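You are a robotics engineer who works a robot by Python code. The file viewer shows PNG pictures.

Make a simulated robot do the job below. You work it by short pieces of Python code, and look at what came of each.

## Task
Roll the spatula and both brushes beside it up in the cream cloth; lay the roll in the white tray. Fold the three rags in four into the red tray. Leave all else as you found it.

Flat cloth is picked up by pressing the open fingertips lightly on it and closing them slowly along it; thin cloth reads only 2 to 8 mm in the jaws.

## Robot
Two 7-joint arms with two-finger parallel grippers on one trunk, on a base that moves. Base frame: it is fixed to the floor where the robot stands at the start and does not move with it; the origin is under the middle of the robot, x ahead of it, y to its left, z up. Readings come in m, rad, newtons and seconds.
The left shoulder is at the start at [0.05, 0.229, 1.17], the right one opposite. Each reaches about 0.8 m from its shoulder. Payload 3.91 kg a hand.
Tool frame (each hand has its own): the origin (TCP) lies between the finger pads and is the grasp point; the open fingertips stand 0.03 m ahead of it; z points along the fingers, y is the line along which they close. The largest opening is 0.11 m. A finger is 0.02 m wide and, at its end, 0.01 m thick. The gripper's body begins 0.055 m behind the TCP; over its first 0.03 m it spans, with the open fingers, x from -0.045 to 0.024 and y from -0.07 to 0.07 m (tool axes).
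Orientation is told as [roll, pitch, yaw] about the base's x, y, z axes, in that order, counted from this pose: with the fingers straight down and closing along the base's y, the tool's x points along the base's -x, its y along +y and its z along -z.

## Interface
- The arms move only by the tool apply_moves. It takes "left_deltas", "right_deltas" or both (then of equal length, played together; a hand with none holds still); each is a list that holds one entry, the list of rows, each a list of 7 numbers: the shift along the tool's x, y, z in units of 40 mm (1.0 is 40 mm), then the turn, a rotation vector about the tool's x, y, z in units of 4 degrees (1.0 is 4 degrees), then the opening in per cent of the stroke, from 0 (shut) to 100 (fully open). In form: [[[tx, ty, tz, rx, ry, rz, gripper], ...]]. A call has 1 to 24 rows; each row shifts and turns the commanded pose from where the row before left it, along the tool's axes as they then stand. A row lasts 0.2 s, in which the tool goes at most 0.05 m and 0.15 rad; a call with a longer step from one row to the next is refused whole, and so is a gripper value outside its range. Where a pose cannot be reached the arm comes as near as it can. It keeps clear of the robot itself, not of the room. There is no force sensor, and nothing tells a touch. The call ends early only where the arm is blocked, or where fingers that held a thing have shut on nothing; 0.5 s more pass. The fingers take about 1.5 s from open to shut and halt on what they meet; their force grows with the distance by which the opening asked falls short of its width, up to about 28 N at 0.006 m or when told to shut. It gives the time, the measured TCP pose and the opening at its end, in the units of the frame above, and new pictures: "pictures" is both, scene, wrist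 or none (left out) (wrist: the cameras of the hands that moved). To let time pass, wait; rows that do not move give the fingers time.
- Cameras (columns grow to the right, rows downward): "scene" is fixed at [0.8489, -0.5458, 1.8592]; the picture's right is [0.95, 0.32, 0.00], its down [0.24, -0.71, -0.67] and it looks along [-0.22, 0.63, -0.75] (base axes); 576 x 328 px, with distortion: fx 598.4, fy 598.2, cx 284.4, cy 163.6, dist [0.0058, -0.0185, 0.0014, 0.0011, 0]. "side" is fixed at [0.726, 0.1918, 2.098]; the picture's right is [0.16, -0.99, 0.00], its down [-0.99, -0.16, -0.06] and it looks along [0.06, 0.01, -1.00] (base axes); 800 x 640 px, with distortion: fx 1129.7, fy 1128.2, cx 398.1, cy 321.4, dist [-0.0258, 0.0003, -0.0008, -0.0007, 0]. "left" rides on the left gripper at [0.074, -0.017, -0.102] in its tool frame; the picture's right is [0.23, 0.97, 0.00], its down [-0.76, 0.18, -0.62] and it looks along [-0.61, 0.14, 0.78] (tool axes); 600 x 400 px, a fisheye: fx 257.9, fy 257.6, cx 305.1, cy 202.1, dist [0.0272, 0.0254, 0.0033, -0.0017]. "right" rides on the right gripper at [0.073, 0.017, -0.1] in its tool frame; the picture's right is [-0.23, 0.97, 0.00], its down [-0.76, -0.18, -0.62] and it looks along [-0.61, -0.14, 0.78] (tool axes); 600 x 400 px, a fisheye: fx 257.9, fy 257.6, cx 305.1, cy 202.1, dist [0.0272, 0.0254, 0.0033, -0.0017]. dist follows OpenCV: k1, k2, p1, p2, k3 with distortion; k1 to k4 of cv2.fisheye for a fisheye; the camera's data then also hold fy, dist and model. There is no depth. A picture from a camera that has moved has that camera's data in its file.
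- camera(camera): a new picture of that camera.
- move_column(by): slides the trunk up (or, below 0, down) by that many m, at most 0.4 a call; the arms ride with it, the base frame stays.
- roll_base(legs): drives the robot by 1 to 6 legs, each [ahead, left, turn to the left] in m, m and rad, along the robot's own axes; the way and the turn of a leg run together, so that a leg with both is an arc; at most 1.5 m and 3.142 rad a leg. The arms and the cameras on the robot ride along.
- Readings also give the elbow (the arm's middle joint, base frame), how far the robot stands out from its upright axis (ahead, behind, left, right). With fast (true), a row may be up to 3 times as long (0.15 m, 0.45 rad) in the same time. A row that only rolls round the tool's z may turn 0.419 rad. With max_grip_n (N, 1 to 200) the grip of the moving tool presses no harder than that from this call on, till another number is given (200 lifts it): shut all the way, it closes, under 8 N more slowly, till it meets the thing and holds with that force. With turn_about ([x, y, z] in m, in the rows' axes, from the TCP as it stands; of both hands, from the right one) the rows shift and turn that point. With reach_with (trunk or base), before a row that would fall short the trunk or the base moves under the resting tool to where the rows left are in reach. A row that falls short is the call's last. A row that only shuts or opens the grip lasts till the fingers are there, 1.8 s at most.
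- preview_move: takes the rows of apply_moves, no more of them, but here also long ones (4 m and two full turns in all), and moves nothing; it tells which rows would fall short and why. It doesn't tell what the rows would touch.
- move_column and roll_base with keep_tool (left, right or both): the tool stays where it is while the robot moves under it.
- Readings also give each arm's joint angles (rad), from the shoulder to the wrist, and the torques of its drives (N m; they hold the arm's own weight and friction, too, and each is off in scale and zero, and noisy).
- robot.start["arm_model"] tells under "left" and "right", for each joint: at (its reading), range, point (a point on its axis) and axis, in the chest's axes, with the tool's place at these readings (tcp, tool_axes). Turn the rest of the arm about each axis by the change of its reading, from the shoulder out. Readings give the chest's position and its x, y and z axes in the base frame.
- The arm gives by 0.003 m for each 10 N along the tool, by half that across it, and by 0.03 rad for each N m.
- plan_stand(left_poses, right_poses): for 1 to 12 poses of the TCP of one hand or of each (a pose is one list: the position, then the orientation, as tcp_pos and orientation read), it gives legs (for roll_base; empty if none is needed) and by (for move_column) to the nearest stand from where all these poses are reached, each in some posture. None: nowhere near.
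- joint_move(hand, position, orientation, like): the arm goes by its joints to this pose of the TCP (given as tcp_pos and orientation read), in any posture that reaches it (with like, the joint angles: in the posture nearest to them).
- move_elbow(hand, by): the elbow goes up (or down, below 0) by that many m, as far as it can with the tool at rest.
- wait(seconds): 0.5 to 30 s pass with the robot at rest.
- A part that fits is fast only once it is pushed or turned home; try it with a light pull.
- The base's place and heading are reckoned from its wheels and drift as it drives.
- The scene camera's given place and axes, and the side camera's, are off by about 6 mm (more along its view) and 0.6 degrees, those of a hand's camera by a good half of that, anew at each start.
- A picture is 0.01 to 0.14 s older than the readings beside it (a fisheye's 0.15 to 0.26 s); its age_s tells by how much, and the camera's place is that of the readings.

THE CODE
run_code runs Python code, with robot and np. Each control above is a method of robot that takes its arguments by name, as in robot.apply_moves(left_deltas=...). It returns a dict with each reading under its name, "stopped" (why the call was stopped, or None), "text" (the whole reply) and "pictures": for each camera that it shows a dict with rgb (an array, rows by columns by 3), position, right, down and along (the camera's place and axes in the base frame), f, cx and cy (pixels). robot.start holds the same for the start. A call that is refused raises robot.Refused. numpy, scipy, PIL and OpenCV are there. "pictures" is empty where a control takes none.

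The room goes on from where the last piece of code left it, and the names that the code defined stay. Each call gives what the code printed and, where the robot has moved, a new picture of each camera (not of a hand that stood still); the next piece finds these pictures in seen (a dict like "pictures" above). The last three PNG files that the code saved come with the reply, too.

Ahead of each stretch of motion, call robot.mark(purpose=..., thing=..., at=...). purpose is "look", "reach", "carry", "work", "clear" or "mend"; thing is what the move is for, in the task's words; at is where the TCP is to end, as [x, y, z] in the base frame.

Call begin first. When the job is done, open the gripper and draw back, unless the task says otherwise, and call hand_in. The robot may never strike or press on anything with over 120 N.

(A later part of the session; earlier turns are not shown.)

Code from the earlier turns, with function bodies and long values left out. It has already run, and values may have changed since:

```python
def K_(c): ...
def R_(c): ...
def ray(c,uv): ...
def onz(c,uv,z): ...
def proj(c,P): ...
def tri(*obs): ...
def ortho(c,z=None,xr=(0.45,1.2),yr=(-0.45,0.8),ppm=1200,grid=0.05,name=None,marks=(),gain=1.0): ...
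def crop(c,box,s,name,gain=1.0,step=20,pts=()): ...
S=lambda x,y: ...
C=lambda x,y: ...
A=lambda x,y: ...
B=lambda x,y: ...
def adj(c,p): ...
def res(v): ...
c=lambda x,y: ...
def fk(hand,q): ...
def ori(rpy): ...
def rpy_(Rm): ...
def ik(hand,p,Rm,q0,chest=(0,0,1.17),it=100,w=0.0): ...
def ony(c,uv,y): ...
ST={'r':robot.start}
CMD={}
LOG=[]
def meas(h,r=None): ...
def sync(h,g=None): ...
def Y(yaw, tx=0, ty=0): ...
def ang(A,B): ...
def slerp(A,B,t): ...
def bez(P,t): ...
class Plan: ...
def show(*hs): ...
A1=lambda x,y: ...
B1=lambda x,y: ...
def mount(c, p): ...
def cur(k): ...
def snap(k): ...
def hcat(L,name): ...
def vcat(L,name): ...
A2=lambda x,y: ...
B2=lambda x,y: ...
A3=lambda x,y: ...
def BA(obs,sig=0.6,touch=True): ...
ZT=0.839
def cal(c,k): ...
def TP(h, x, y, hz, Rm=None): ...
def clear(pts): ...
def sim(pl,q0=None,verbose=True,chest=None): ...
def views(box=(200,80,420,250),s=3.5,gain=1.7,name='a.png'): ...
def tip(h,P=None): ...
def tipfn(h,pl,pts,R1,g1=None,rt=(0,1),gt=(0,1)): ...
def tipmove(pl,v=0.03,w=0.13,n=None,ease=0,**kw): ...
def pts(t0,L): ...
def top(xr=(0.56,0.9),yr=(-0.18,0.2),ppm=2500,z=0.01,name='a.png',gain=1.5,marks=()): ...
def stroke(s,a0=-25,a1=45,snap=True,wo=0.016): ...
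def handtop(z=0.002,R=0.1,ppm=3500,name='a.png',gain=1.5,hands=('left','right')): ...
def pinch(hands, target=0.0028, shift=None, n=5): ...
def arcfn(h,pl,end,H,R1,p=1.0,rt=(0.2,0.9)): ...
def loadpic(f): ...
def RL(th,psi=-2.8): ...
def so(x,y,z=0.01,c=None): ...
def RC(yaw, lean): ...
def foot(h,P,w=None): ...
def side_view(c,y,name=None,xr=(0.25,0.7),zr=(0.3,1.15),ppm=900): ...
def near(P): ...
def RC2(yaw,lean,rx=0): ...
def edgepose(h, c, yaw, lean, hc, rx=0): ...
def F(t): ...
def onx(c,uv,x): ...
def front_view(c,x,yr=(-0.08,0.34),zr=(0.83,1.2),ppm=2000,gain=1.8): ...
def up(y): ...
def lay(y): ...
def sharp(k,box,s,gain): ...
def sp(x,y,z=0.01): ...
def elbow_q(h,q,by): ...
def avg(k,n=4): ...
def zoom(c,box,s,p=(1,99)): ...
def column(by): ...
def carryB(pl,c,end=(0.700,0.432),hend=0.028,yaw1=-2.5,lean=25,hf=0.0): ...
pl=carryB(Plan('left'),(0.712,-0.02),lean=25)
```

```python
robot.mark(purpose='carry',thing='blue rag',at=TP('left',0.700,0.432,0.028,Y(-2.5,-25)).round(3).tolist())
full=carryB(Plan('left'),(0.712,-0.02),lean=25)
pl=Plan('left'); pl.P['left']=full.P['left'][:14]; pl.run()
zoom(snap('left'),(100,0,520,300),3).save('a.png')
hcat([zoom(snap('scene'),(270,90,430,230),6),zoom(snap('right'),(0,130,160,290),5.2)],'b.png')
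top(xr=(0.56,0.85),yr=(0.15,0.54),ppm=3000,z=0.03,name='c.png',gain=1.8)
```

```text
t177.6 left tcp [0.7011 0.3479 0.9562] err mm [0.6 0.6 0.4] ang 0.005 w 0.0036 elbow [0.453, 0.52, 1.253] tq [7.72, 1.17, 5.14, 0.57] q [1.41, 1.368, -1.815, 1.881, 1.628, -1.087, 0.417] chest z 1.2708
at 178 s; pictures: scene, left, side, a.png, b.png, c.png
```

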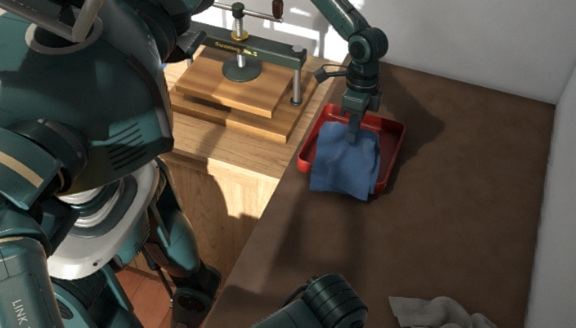

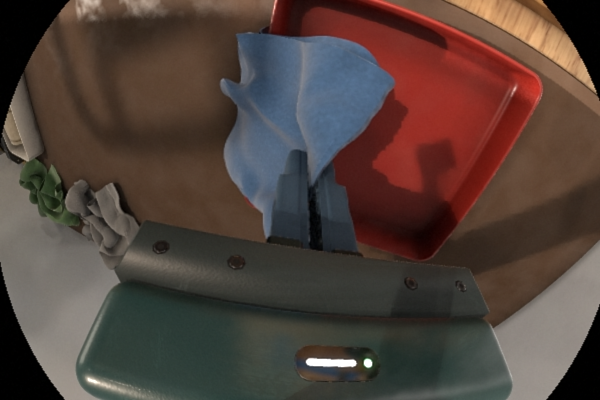

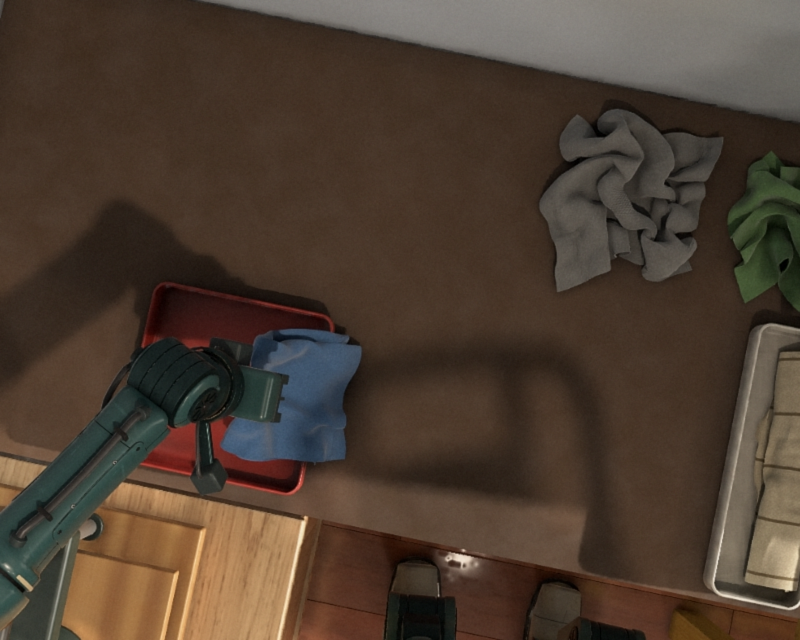

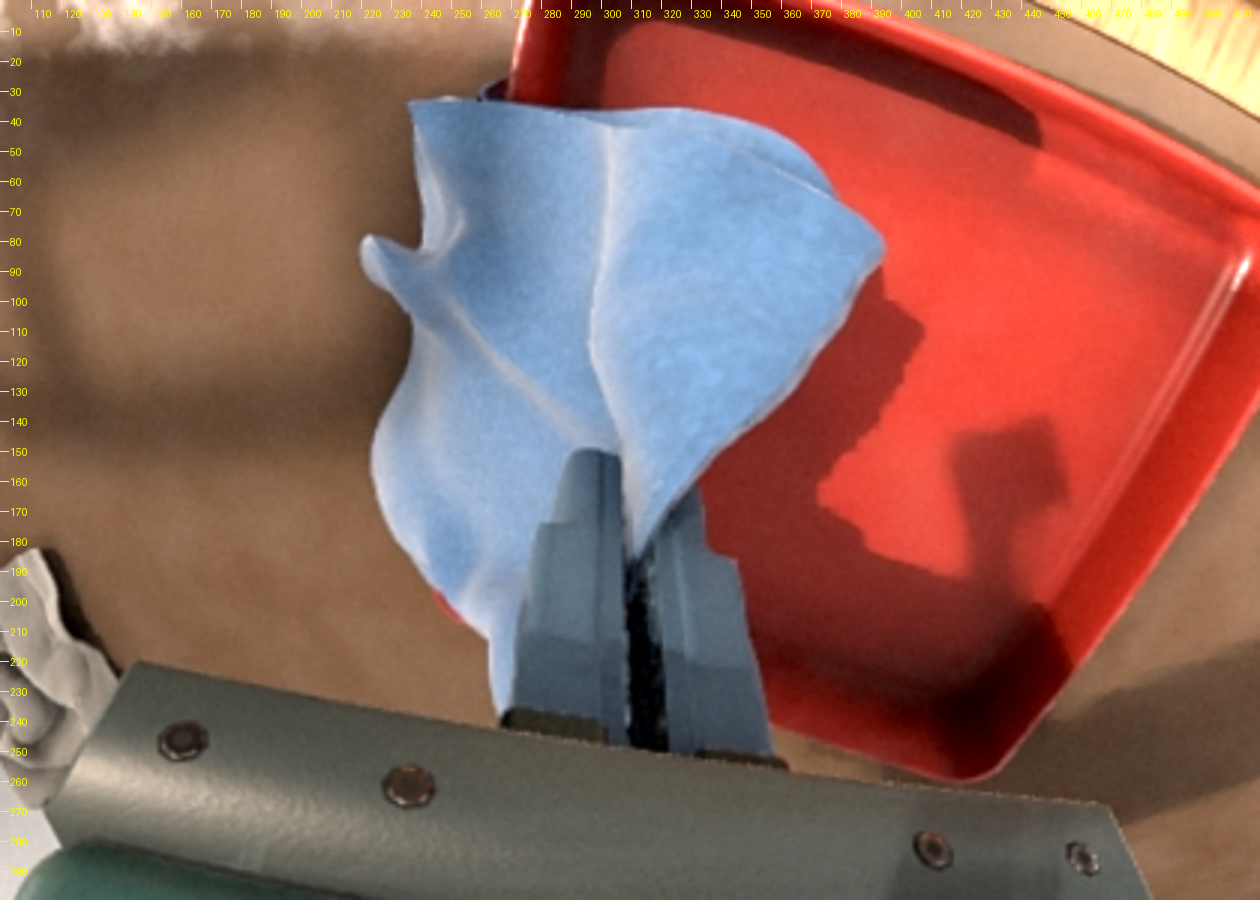

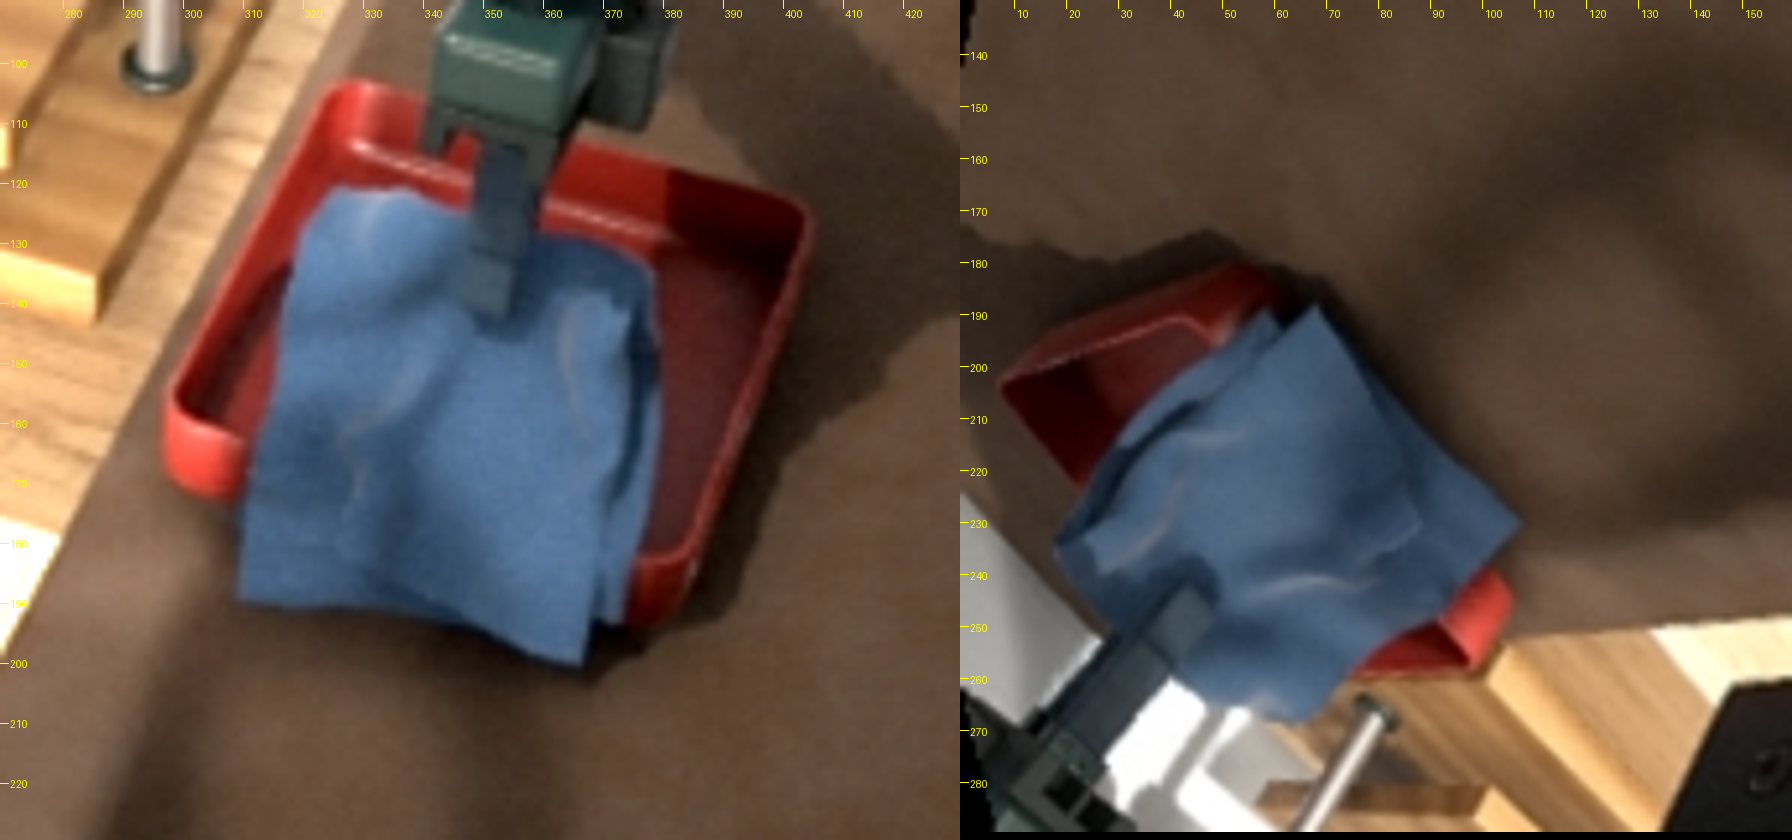

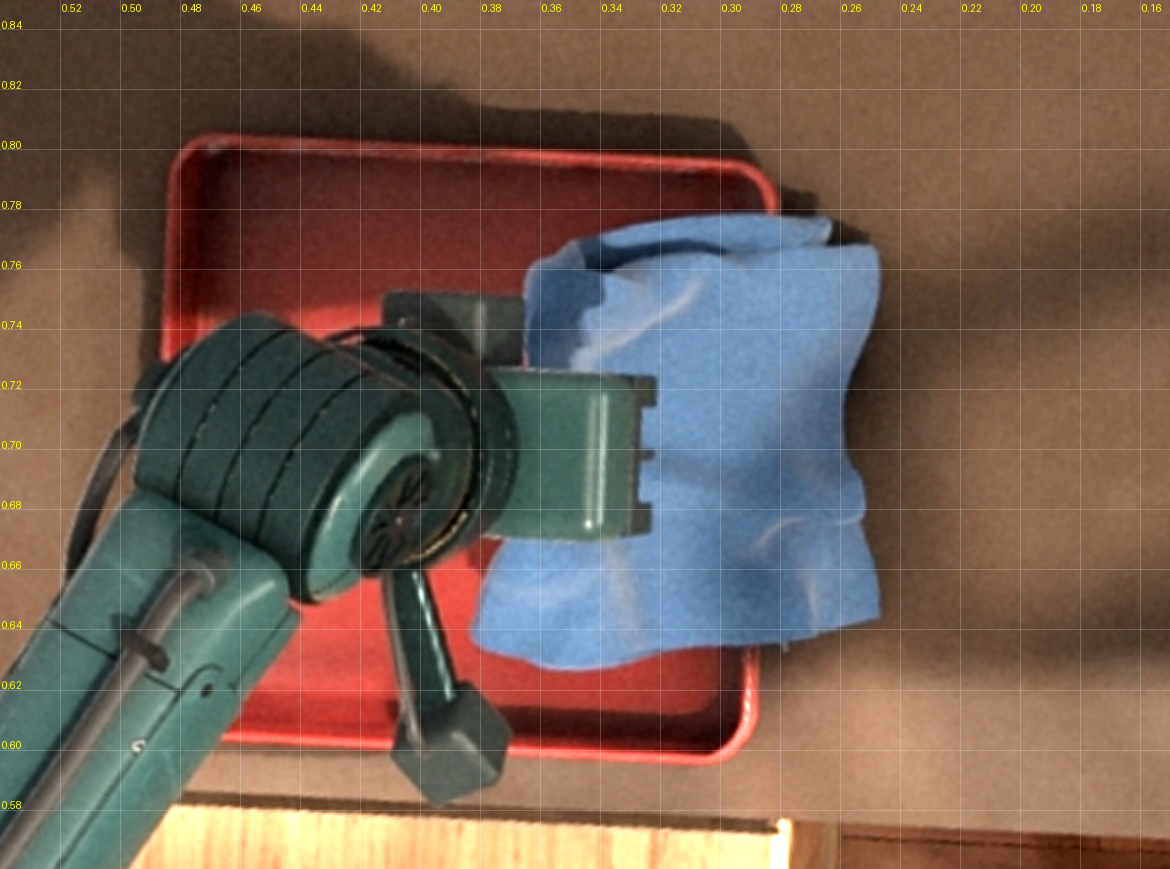

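```python
pl=Plan('left')
tipmove(pl,left=dict(pts=[[0.701,0.385,0.055],[0.700,0.425,0.027]],R1=Y(-2.5,-27)),v=0.022,w=0.1)
sim(pl); pl.run()
zoom(snap('left'),(100,0,520,300),3).save('a.png')
zoom(snap('scene'),(270,70,430,210),6).save('b.png')
top(xr=(0.56,0.85),yr=(0.22,0.54),ppm=3000,z=0.02,name='c.png',gain=1.8)
```

```text
left ik err 0.0002 joint margin 0.63 press clearance 0.028 end q [ 1.2   1.34 -1.83  1.39  2.17 -1.   -0.32] elbow [0.4544 0.5175 1.2342]
t179.4 left tcp [0.6993 0.4393 0.8912] err mm [0.6 0.4 1.6] ang 0.005 w 0.0036 elbow [0.4529, 0.5181, 1.2332] tq [7.21, 5.38, 4.33, -0.29] q [1.178, 1.347, -1.796, 1.396, 2.15, -1.004, -0.307] chest z 1.2708
at 179 s; pictures: scene, left, side, a.png, b.png, c.png
```

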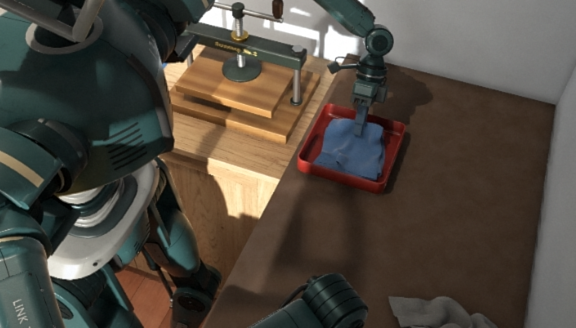

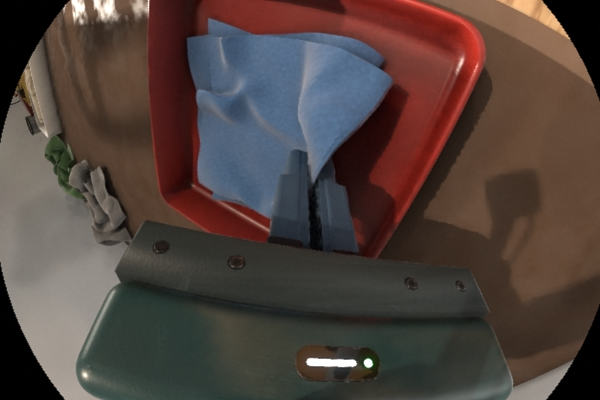

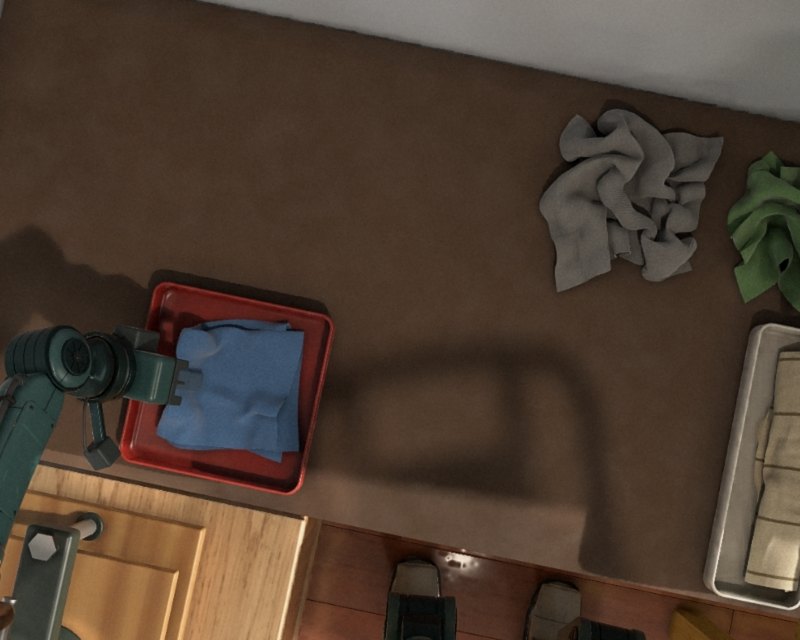

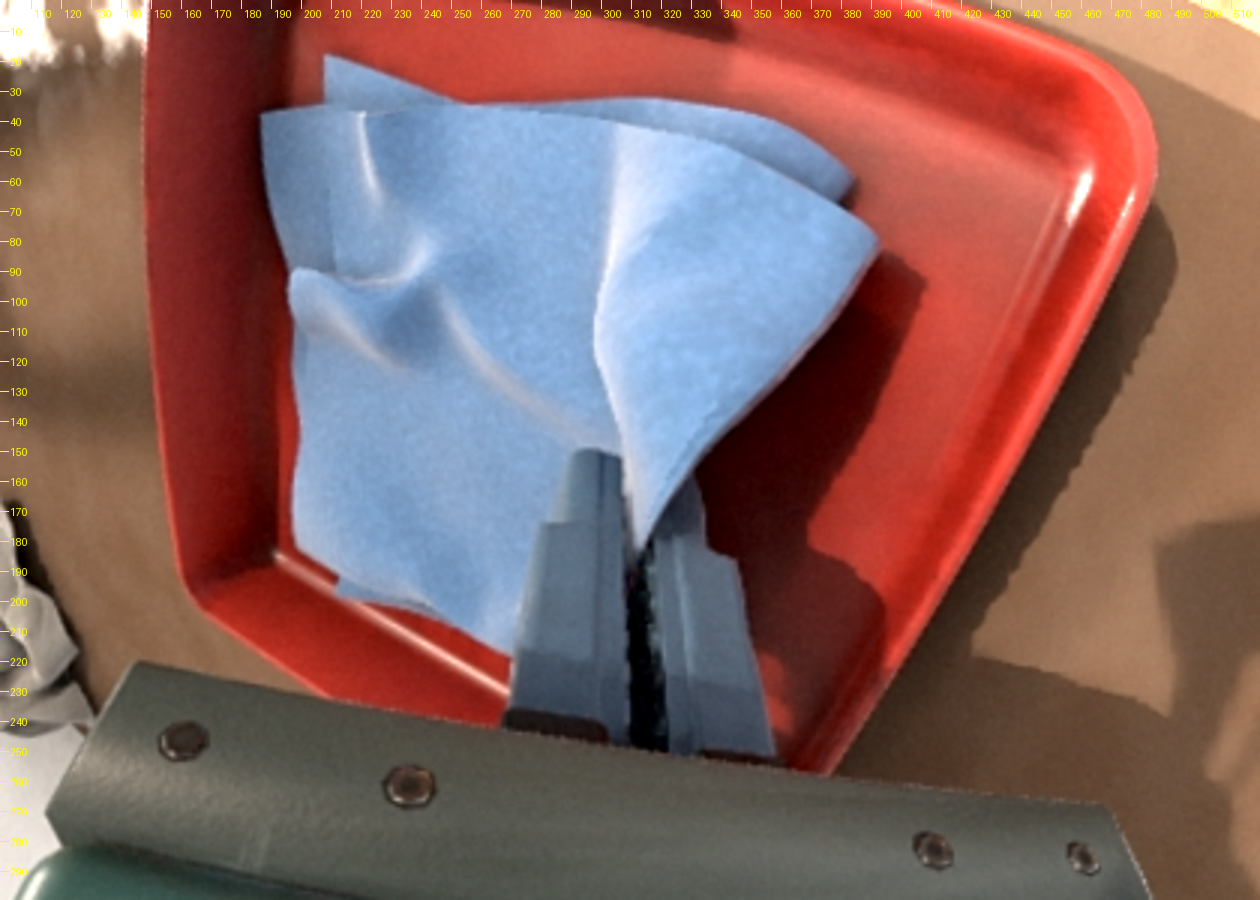

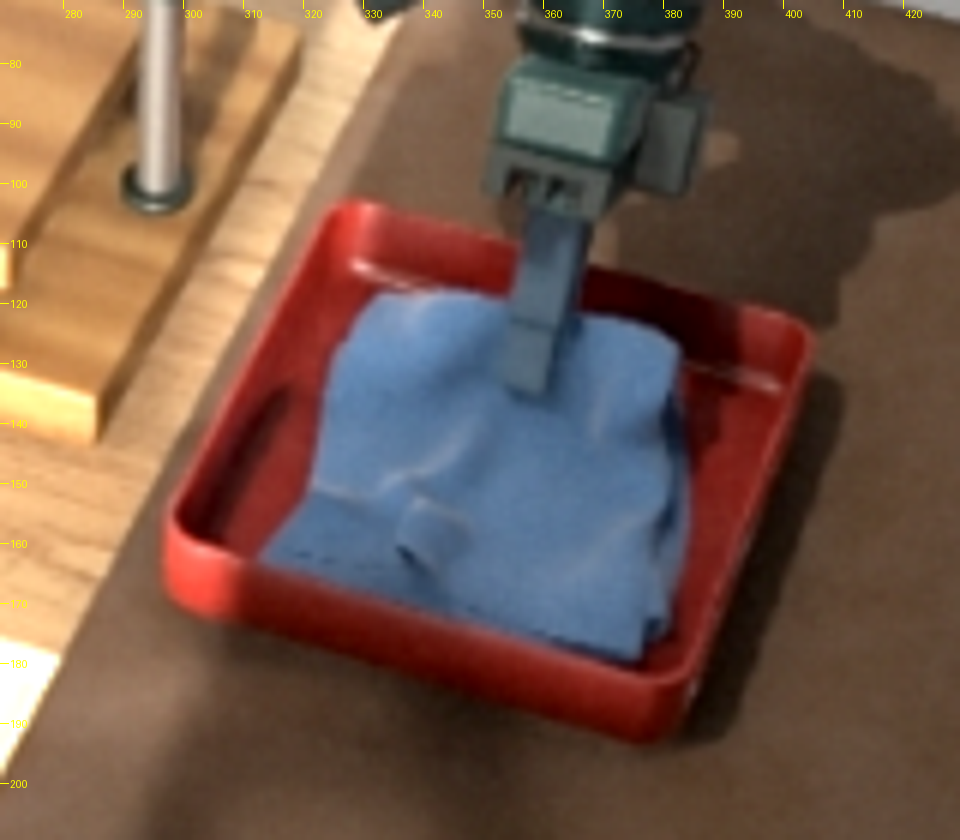

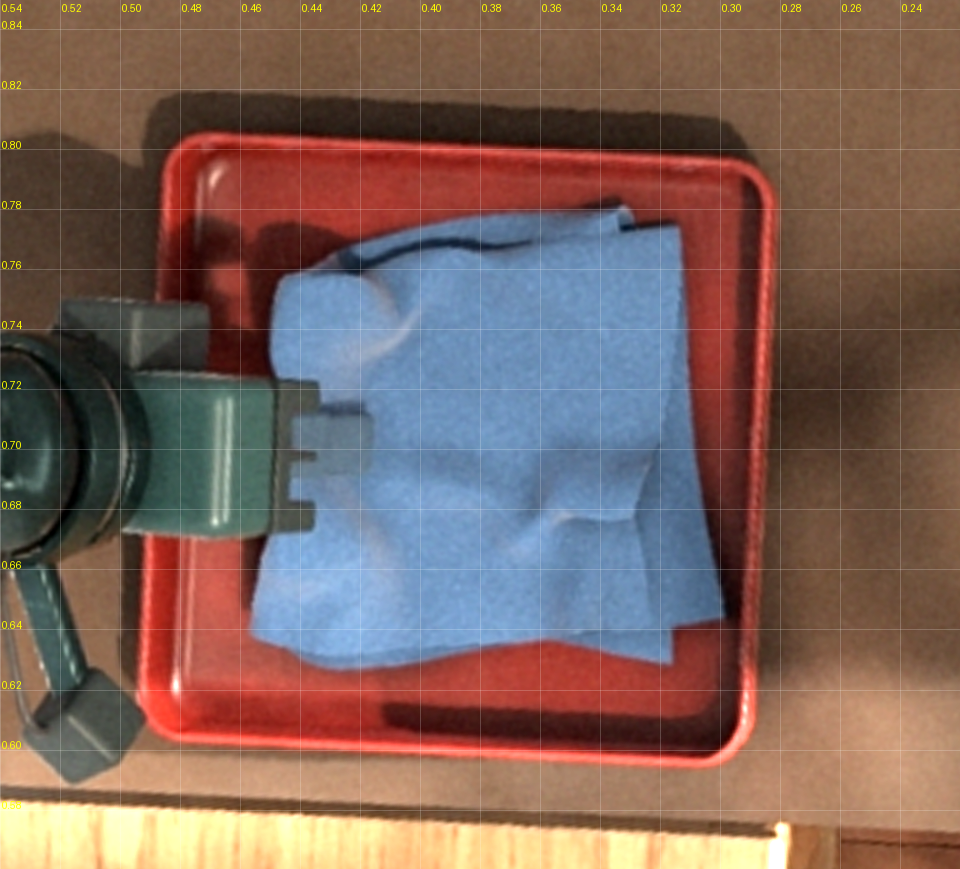

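```python
robot.mark(purpose='clear',thing='blue rag',at=TP('left',0.72,0.42,0.10).round(3).tolist())
pl=Plan('left')
tipmove(pl,left=dict(pts=[[0.700,0.432,0.024]],R1=Y(-2.5,-30)),n=1)
tipmove(pl,left=dict(pts=[[0.700,0.436,0.027]],R1=Y(-2.5,-30),g1=0.026),n=3)
tipmove(pl,left=dict(pts=[[0.700,0.462,0.06],[0.703,0.465,0.085],[0.715,0.44,0.10]],R1=Y(-2.5,-10),rt=(0.4,1)),v=0.025)
sim(pl); pl.run()
zoom(snap('left'),(100,0,520,300),3).save('a.png')
zoom(snap('scene'),(270,70,430,210),6).save('b.png')
top(xr=(0.56,0.85),yr=(0.22,0.54),ppm=3000,z=0.02,name='c.png',gain=1.8)
```

```text
left ik err 0.0002 joint margin 0.61 press clearance 0.024 end q [ 1.39  1.43 -1.75  1.65  1.7  -1.19  0.12] elbow [0.435  0.5241 1.2562]
t181.6 left tcp [0.7144 0.4462 0.9663] err mm [0.7 0.7 0.9] ang 0.007 w 0.026 elbow [0.436, 0.5239, 1.258] tq [6.37, 1.4, 4.82, -0.82] q [1.431, 1.428, -1.787, 1.651, 1.696, -1.183, 0.127] chest z 1.2711
at 182 s; pictures: scene, left, side, a.png, b.png, c.png
```

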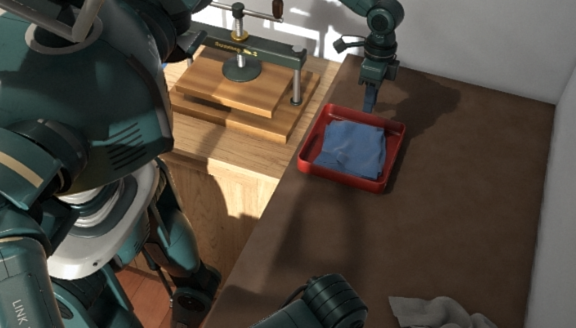

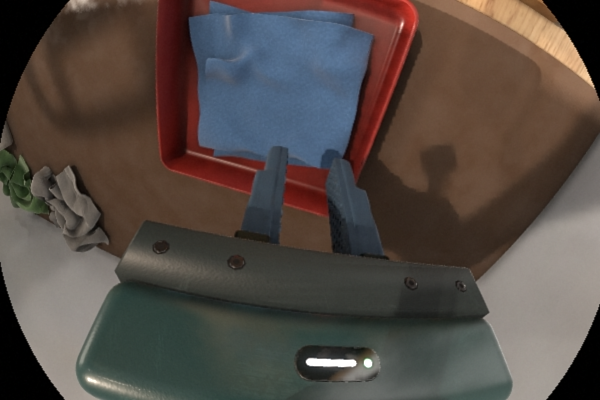

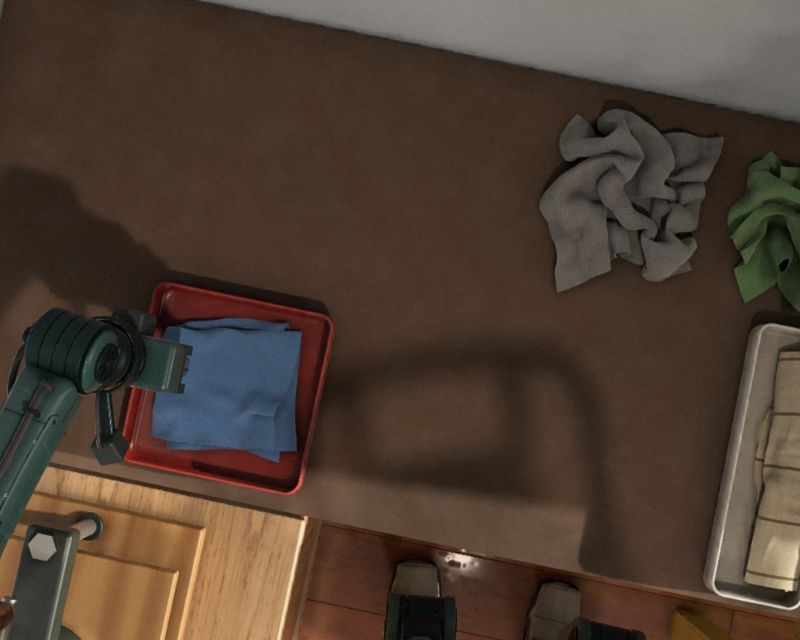

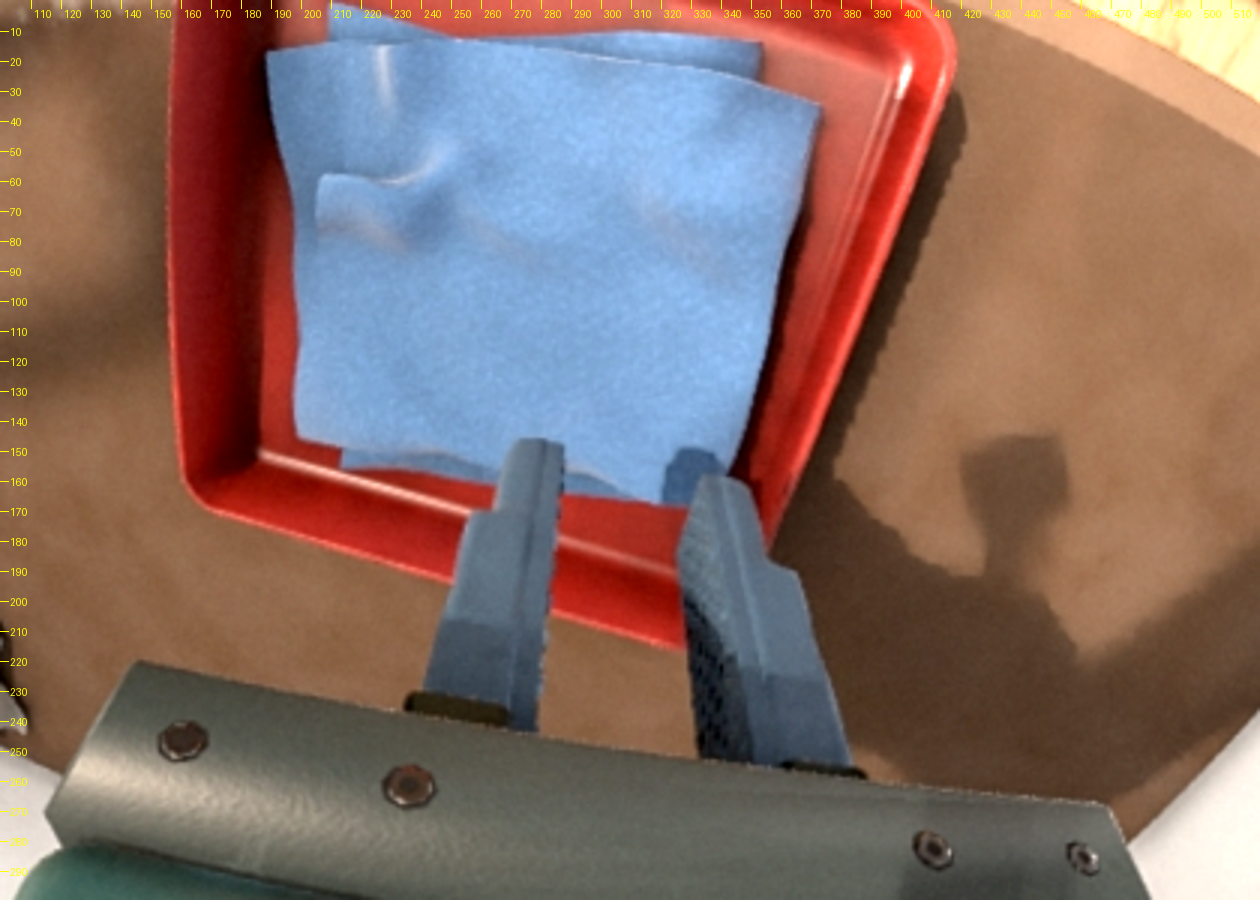

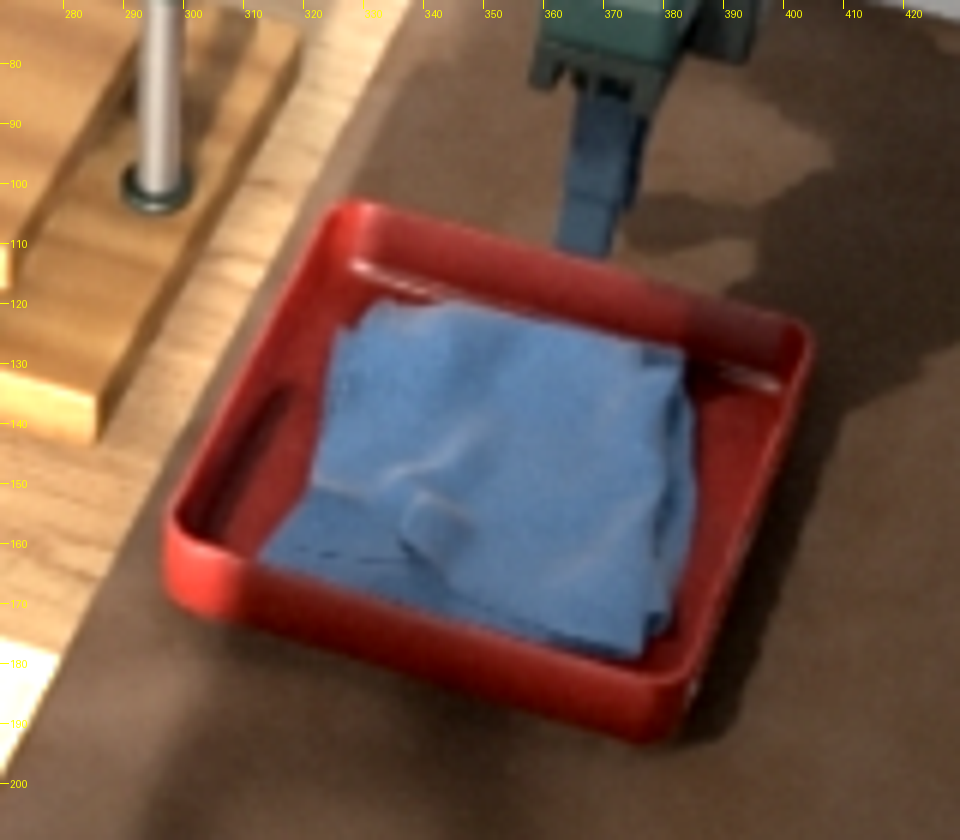

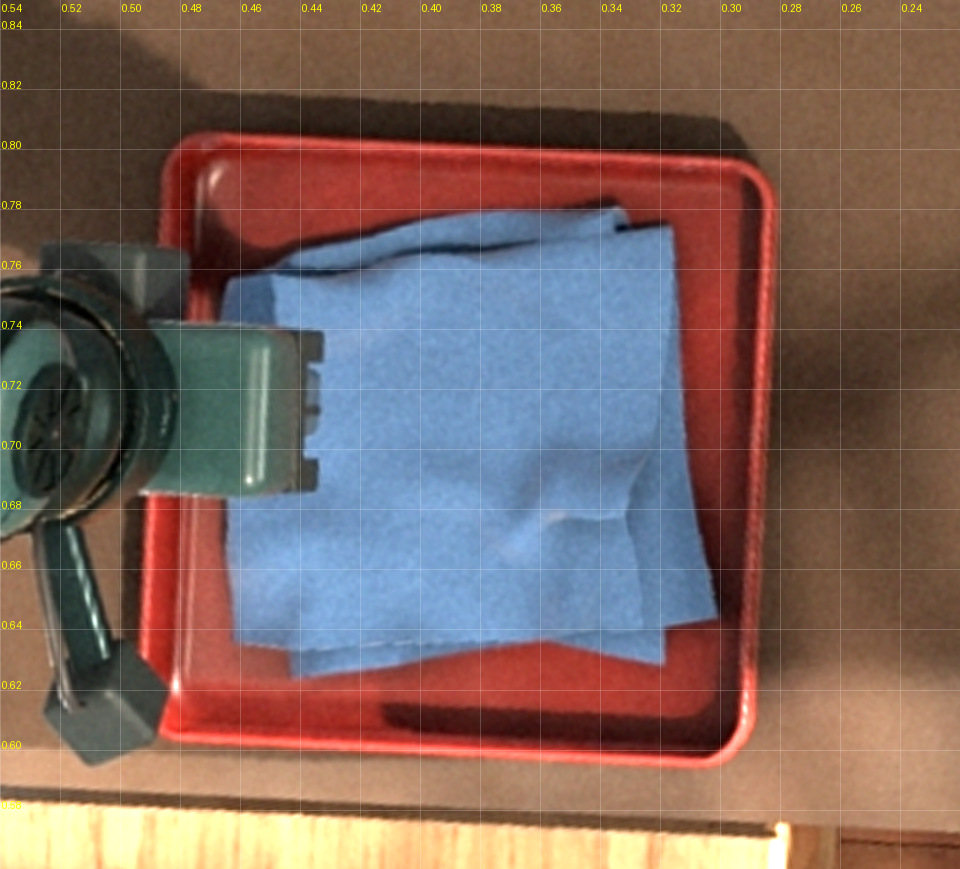

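```python
cL=snap('left'); cS=avg('side'); cC=snap('scene'); cR=avg('right')
for a,b in [((331,120),(0.636,0.462)),((383,128),(0.756,0.464)),((376.5,178.5),(0.774,0.317))]:
    p,e=tri((cC,a),(cS,sp(*b,0.02))); print(np.round(p-[0,0,ZT],4),np.round(e,4))
ortho(cS,z=ZT+0.005,xr=(0.84,1.1),yr=(-0.22,0.11),ppm=3800,grid=0.02,gain=2.0,name='a.png')
zoom(cR,(30,0,370,130),5).save('b.png')
zoom(cC,(375,280,510,328),10).save('c.png')
```

```text
[0.6321 0.4639 0.0089] [0.0031 0.0031]
[0.7553 0.4631 0.0238] [0.0007 0.0007]
[0.7746 0.318  0.0103] [0.0002 0.0002]
at 182 s; pictures: a.png, b.png, c.png
```

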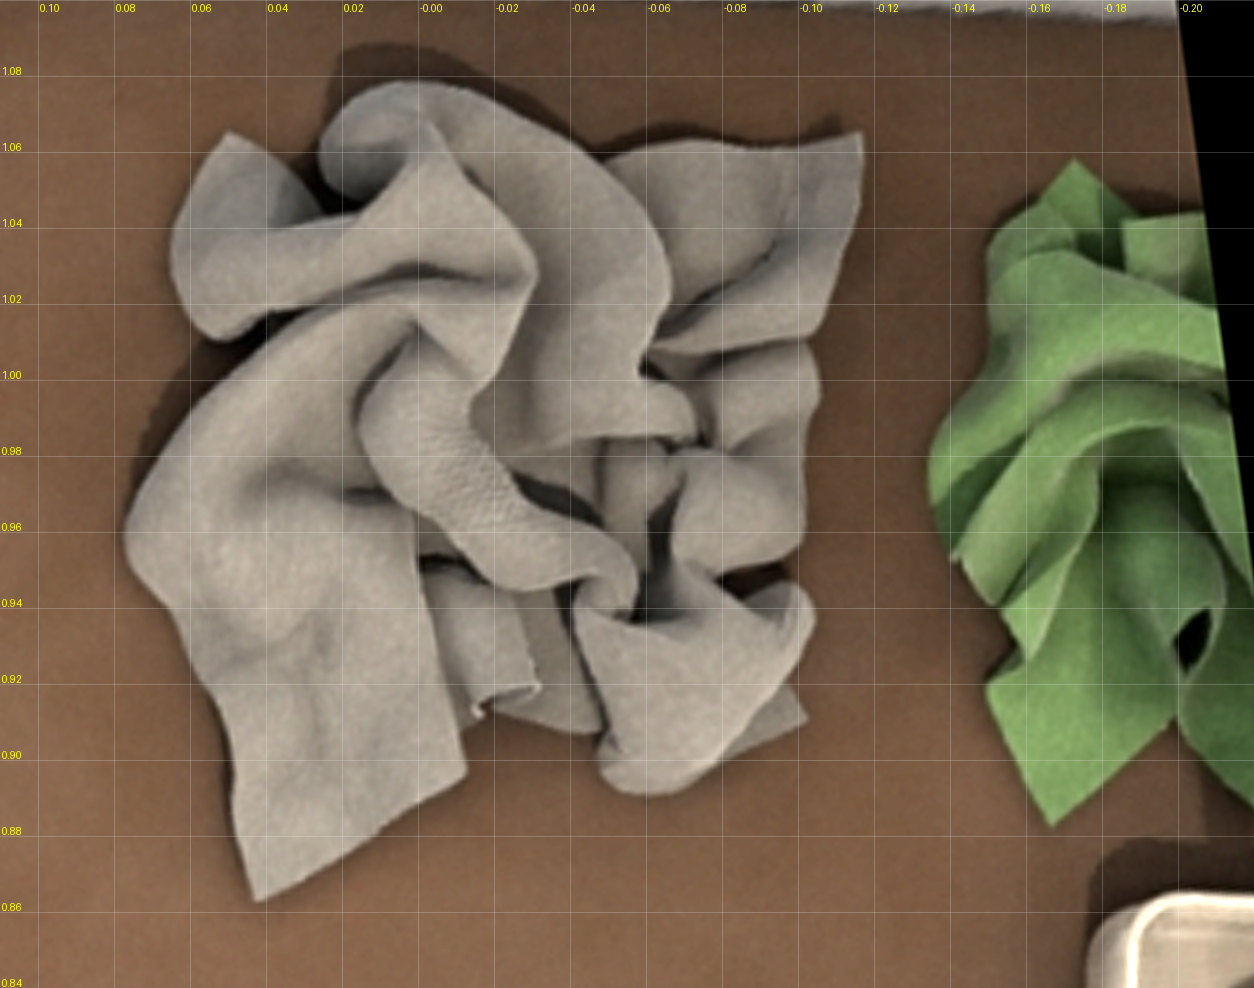

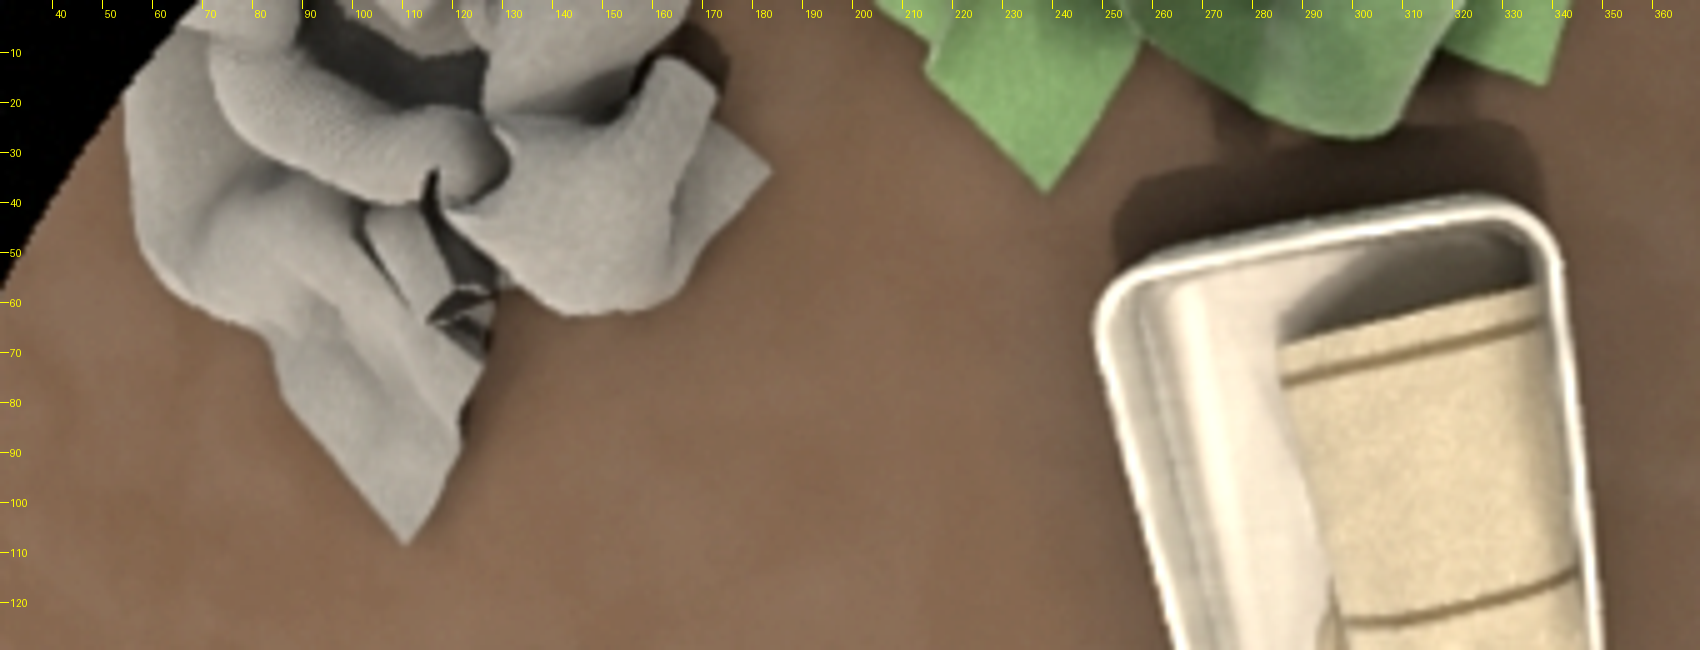

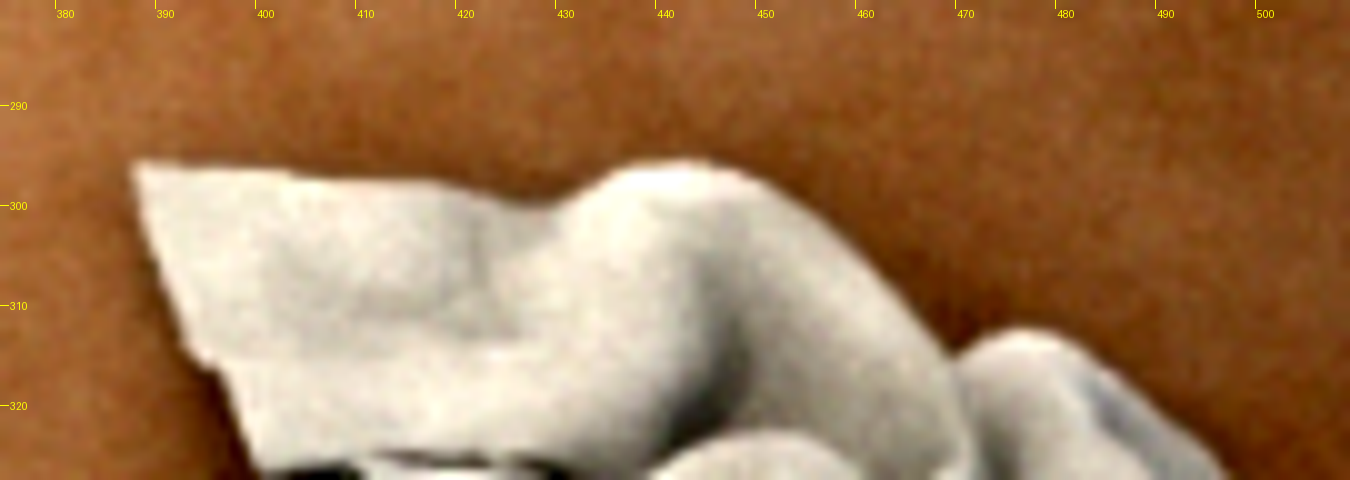

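```python
c=(0.893,0.025)
pl=Plan('left')
tipmove(pl,left=dict(pts=[[0.78,0.33,0.125],[0.885,0.13,0.135],[c[0],c[1],0.125]],R1=Y(32),g1=0.031),v=0.045,ease=0.4)
q=sim(pl); pl.preview()
p2=Plan('left'); p2.P['left']=[(TP('left',*c,0.025),Y(32),0.03),(TP('left',*c,-0.003),Y(32),0.03)]
sim(p2,q0=q,chest=np.array(ST['r']['chest position'])-[0,0,0.1])
```

```text
left ik err 0.0002 joint margin 0.51 press clearance 0.057 end q [ 1.48  0.1  -1.74  0.95  1.6  -1.37  1.41] elbow [0.682  0.2327 1.2397]
12 rows; preview (every 1): every row is in reach
left ik err 0.0001 joint margin 0.49 press clearance 0.233 end q [ 1.43  0.09 -1.76  0.9   1.58 -1.33  1.39] elbow [0.6802 0.2269 1.1246]
at 182 s; pictures: scene, side
```

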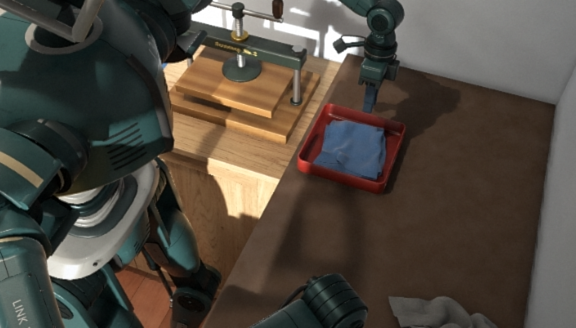

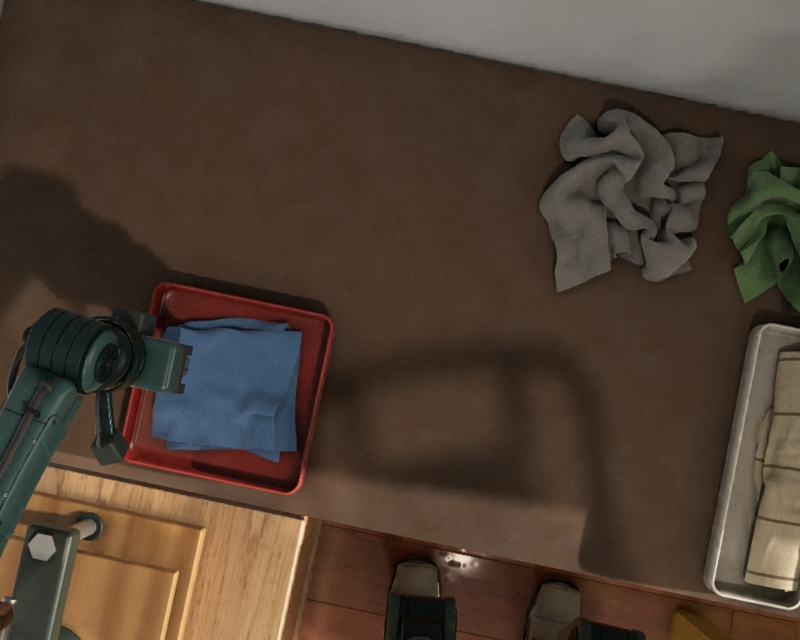

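```python
robot.mark(purpose='reach',thing='grey rag',at=TP('left',*c,0.0).round(3).tolist())
pl.run(); column(-0.10)
handtop(z=0.003,R=0.08,ppm=5000,name='a.png',hands=('left',))
```

```text
t184.4 left tcp [0.8914 0.0258 0.9917] err mm [-0.3  0.5  0.8] ang 0.006 w 0.0291 elbow [0.6821, 0.2319, 1.2419] tq [16.04, 0.26, 4.23, -0.84] q [1.485, 0.101, -1.756, 0.941, 1.616, -1.37, 1.401] chest z 1.2726
None [0.3233, -0.0089, 1.1707] [0.8917, 0.0254, 0.892] [0.8023, -0.2254, 0.9576] 0.0291 0.031
left diff to shifted cmd [-0.      0.0001  0.0011]
right diff to shifted cmd [-0.0004  0.      0.0021]
at 186 s; pictures: scene, right, left, side, a.png
```

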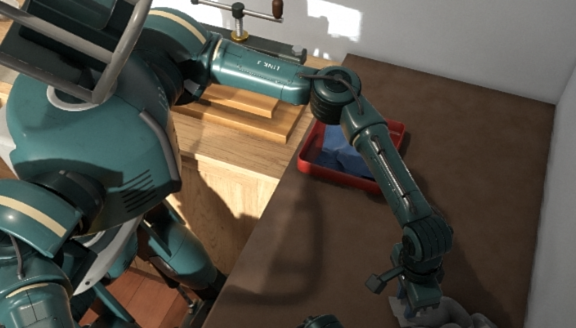

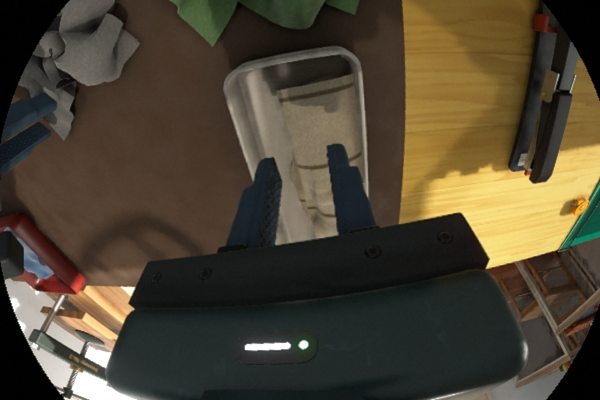

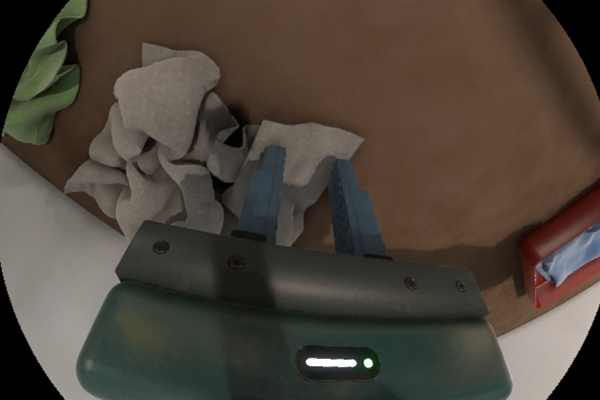

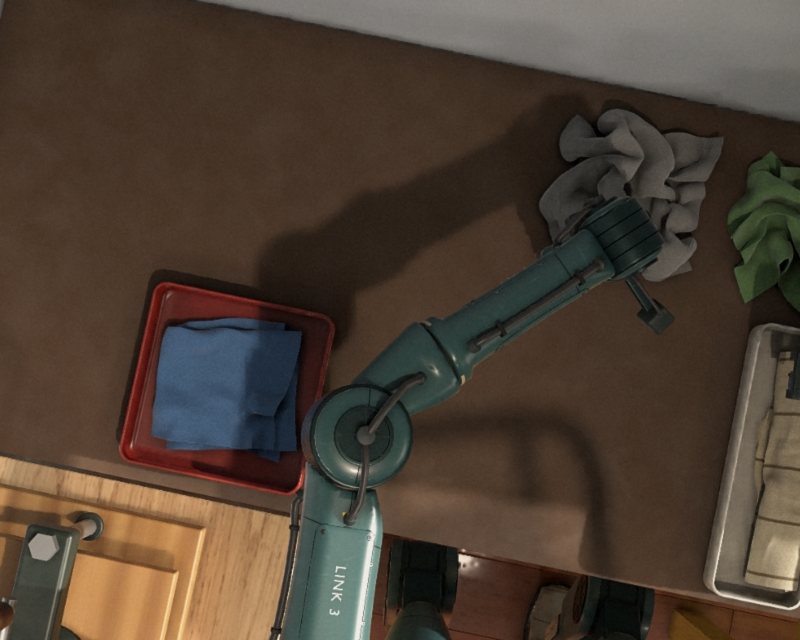

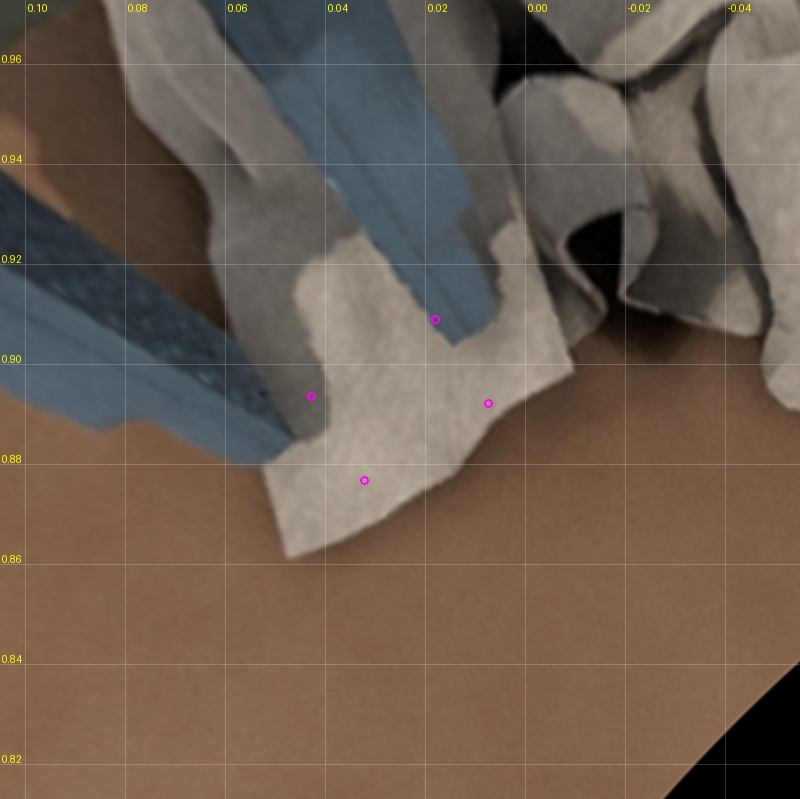

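```python
pl=Plan('left')
tipmove(pl,left=dict(pts=[[0.892,0.0265,0.006]],R1=Y(32),g1=0.030),n=1)
tipmove(pl,left=dict(pts=[[0.892,0.0265,-0.002]],R1=Y(32)),n=1)
pl.run()
r=pinch(['left'],target=0.0035)
zoom(snap('left'),(100,20,420,260),4).save('a.png')
```

```text
t186.9 left tcp [0.8908 0.0271 0.8671] err mm [0.1 0.3 3.2] ang 0.010 w 0.0289 elbow [0.6811, 0.231, 1.128] tq [11.9, 0.0, 2.3, -0.65] q [1.443, 0.101, -1.765, 0.93, 1.588, -1.321, 1.398] chest z 1.1708
STOPPED t: 189.8
left_tcp_pos: [0.8924, 0.0264, 0.8675]
left_orientation: [-0.003, 0.0, 0.557]
left_width: 0.0027
left_joint angles: [1.442, 0.093, -1.759, 0.913, 1.592, -1.332, 1.388]
left_joint torques: [14.83, -0.88, 3.79, -1.15, 0.09, -0.13, 0.02]
left_elbow: [0.6809, 0.2288, 1.127]
right_tcp_pos: [0.802, -0.2255, 0.9569]
right_orientation: [0.004, -0.004, -3.138]
right_width: 0.031
right_joint angles: [1.562, 0.805, -1.634, 1.709, -1.587, 1.508, 0.901]
right_joint torques: [12.26, 0.99, 6.19, 0.32, -0.12, 0.13, 0.02]
right_elbow: [0.6021, -0.448, 1.167]
left joints allow a turn about the tool's z of: [4.363, -1.571]
trunk travel left (down, up): [-0.391, 0.112]
robot x, y, heading: [0.3238, -0.0104, -0.004]
stands out: [0.62, 0.3, 0.3, 0.5]
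chest position: [0.3231, -0.009, 1.1703]
chest axes: [[1.0, -0.0005, 0.0003], [0.0005, 1.0, 0.0], [-0.0003, 0.0, 1.0]]
stopped in row 5 (left hand): the held thing left the tool; the commanded pose is now the measured one
Traceback (most recent call last):
  File "code98", line 5, in <module>
    r=pinch(['left'],target=0.0035)
  File "code36", line 11, in pinch
    return pl.run()
           ~~~~~~^^
  File "code11", line 57, in run
    raise RuntimeError('stopped')
RuntimeError: stopped
at 190 s; pictures: scene, left, side
```

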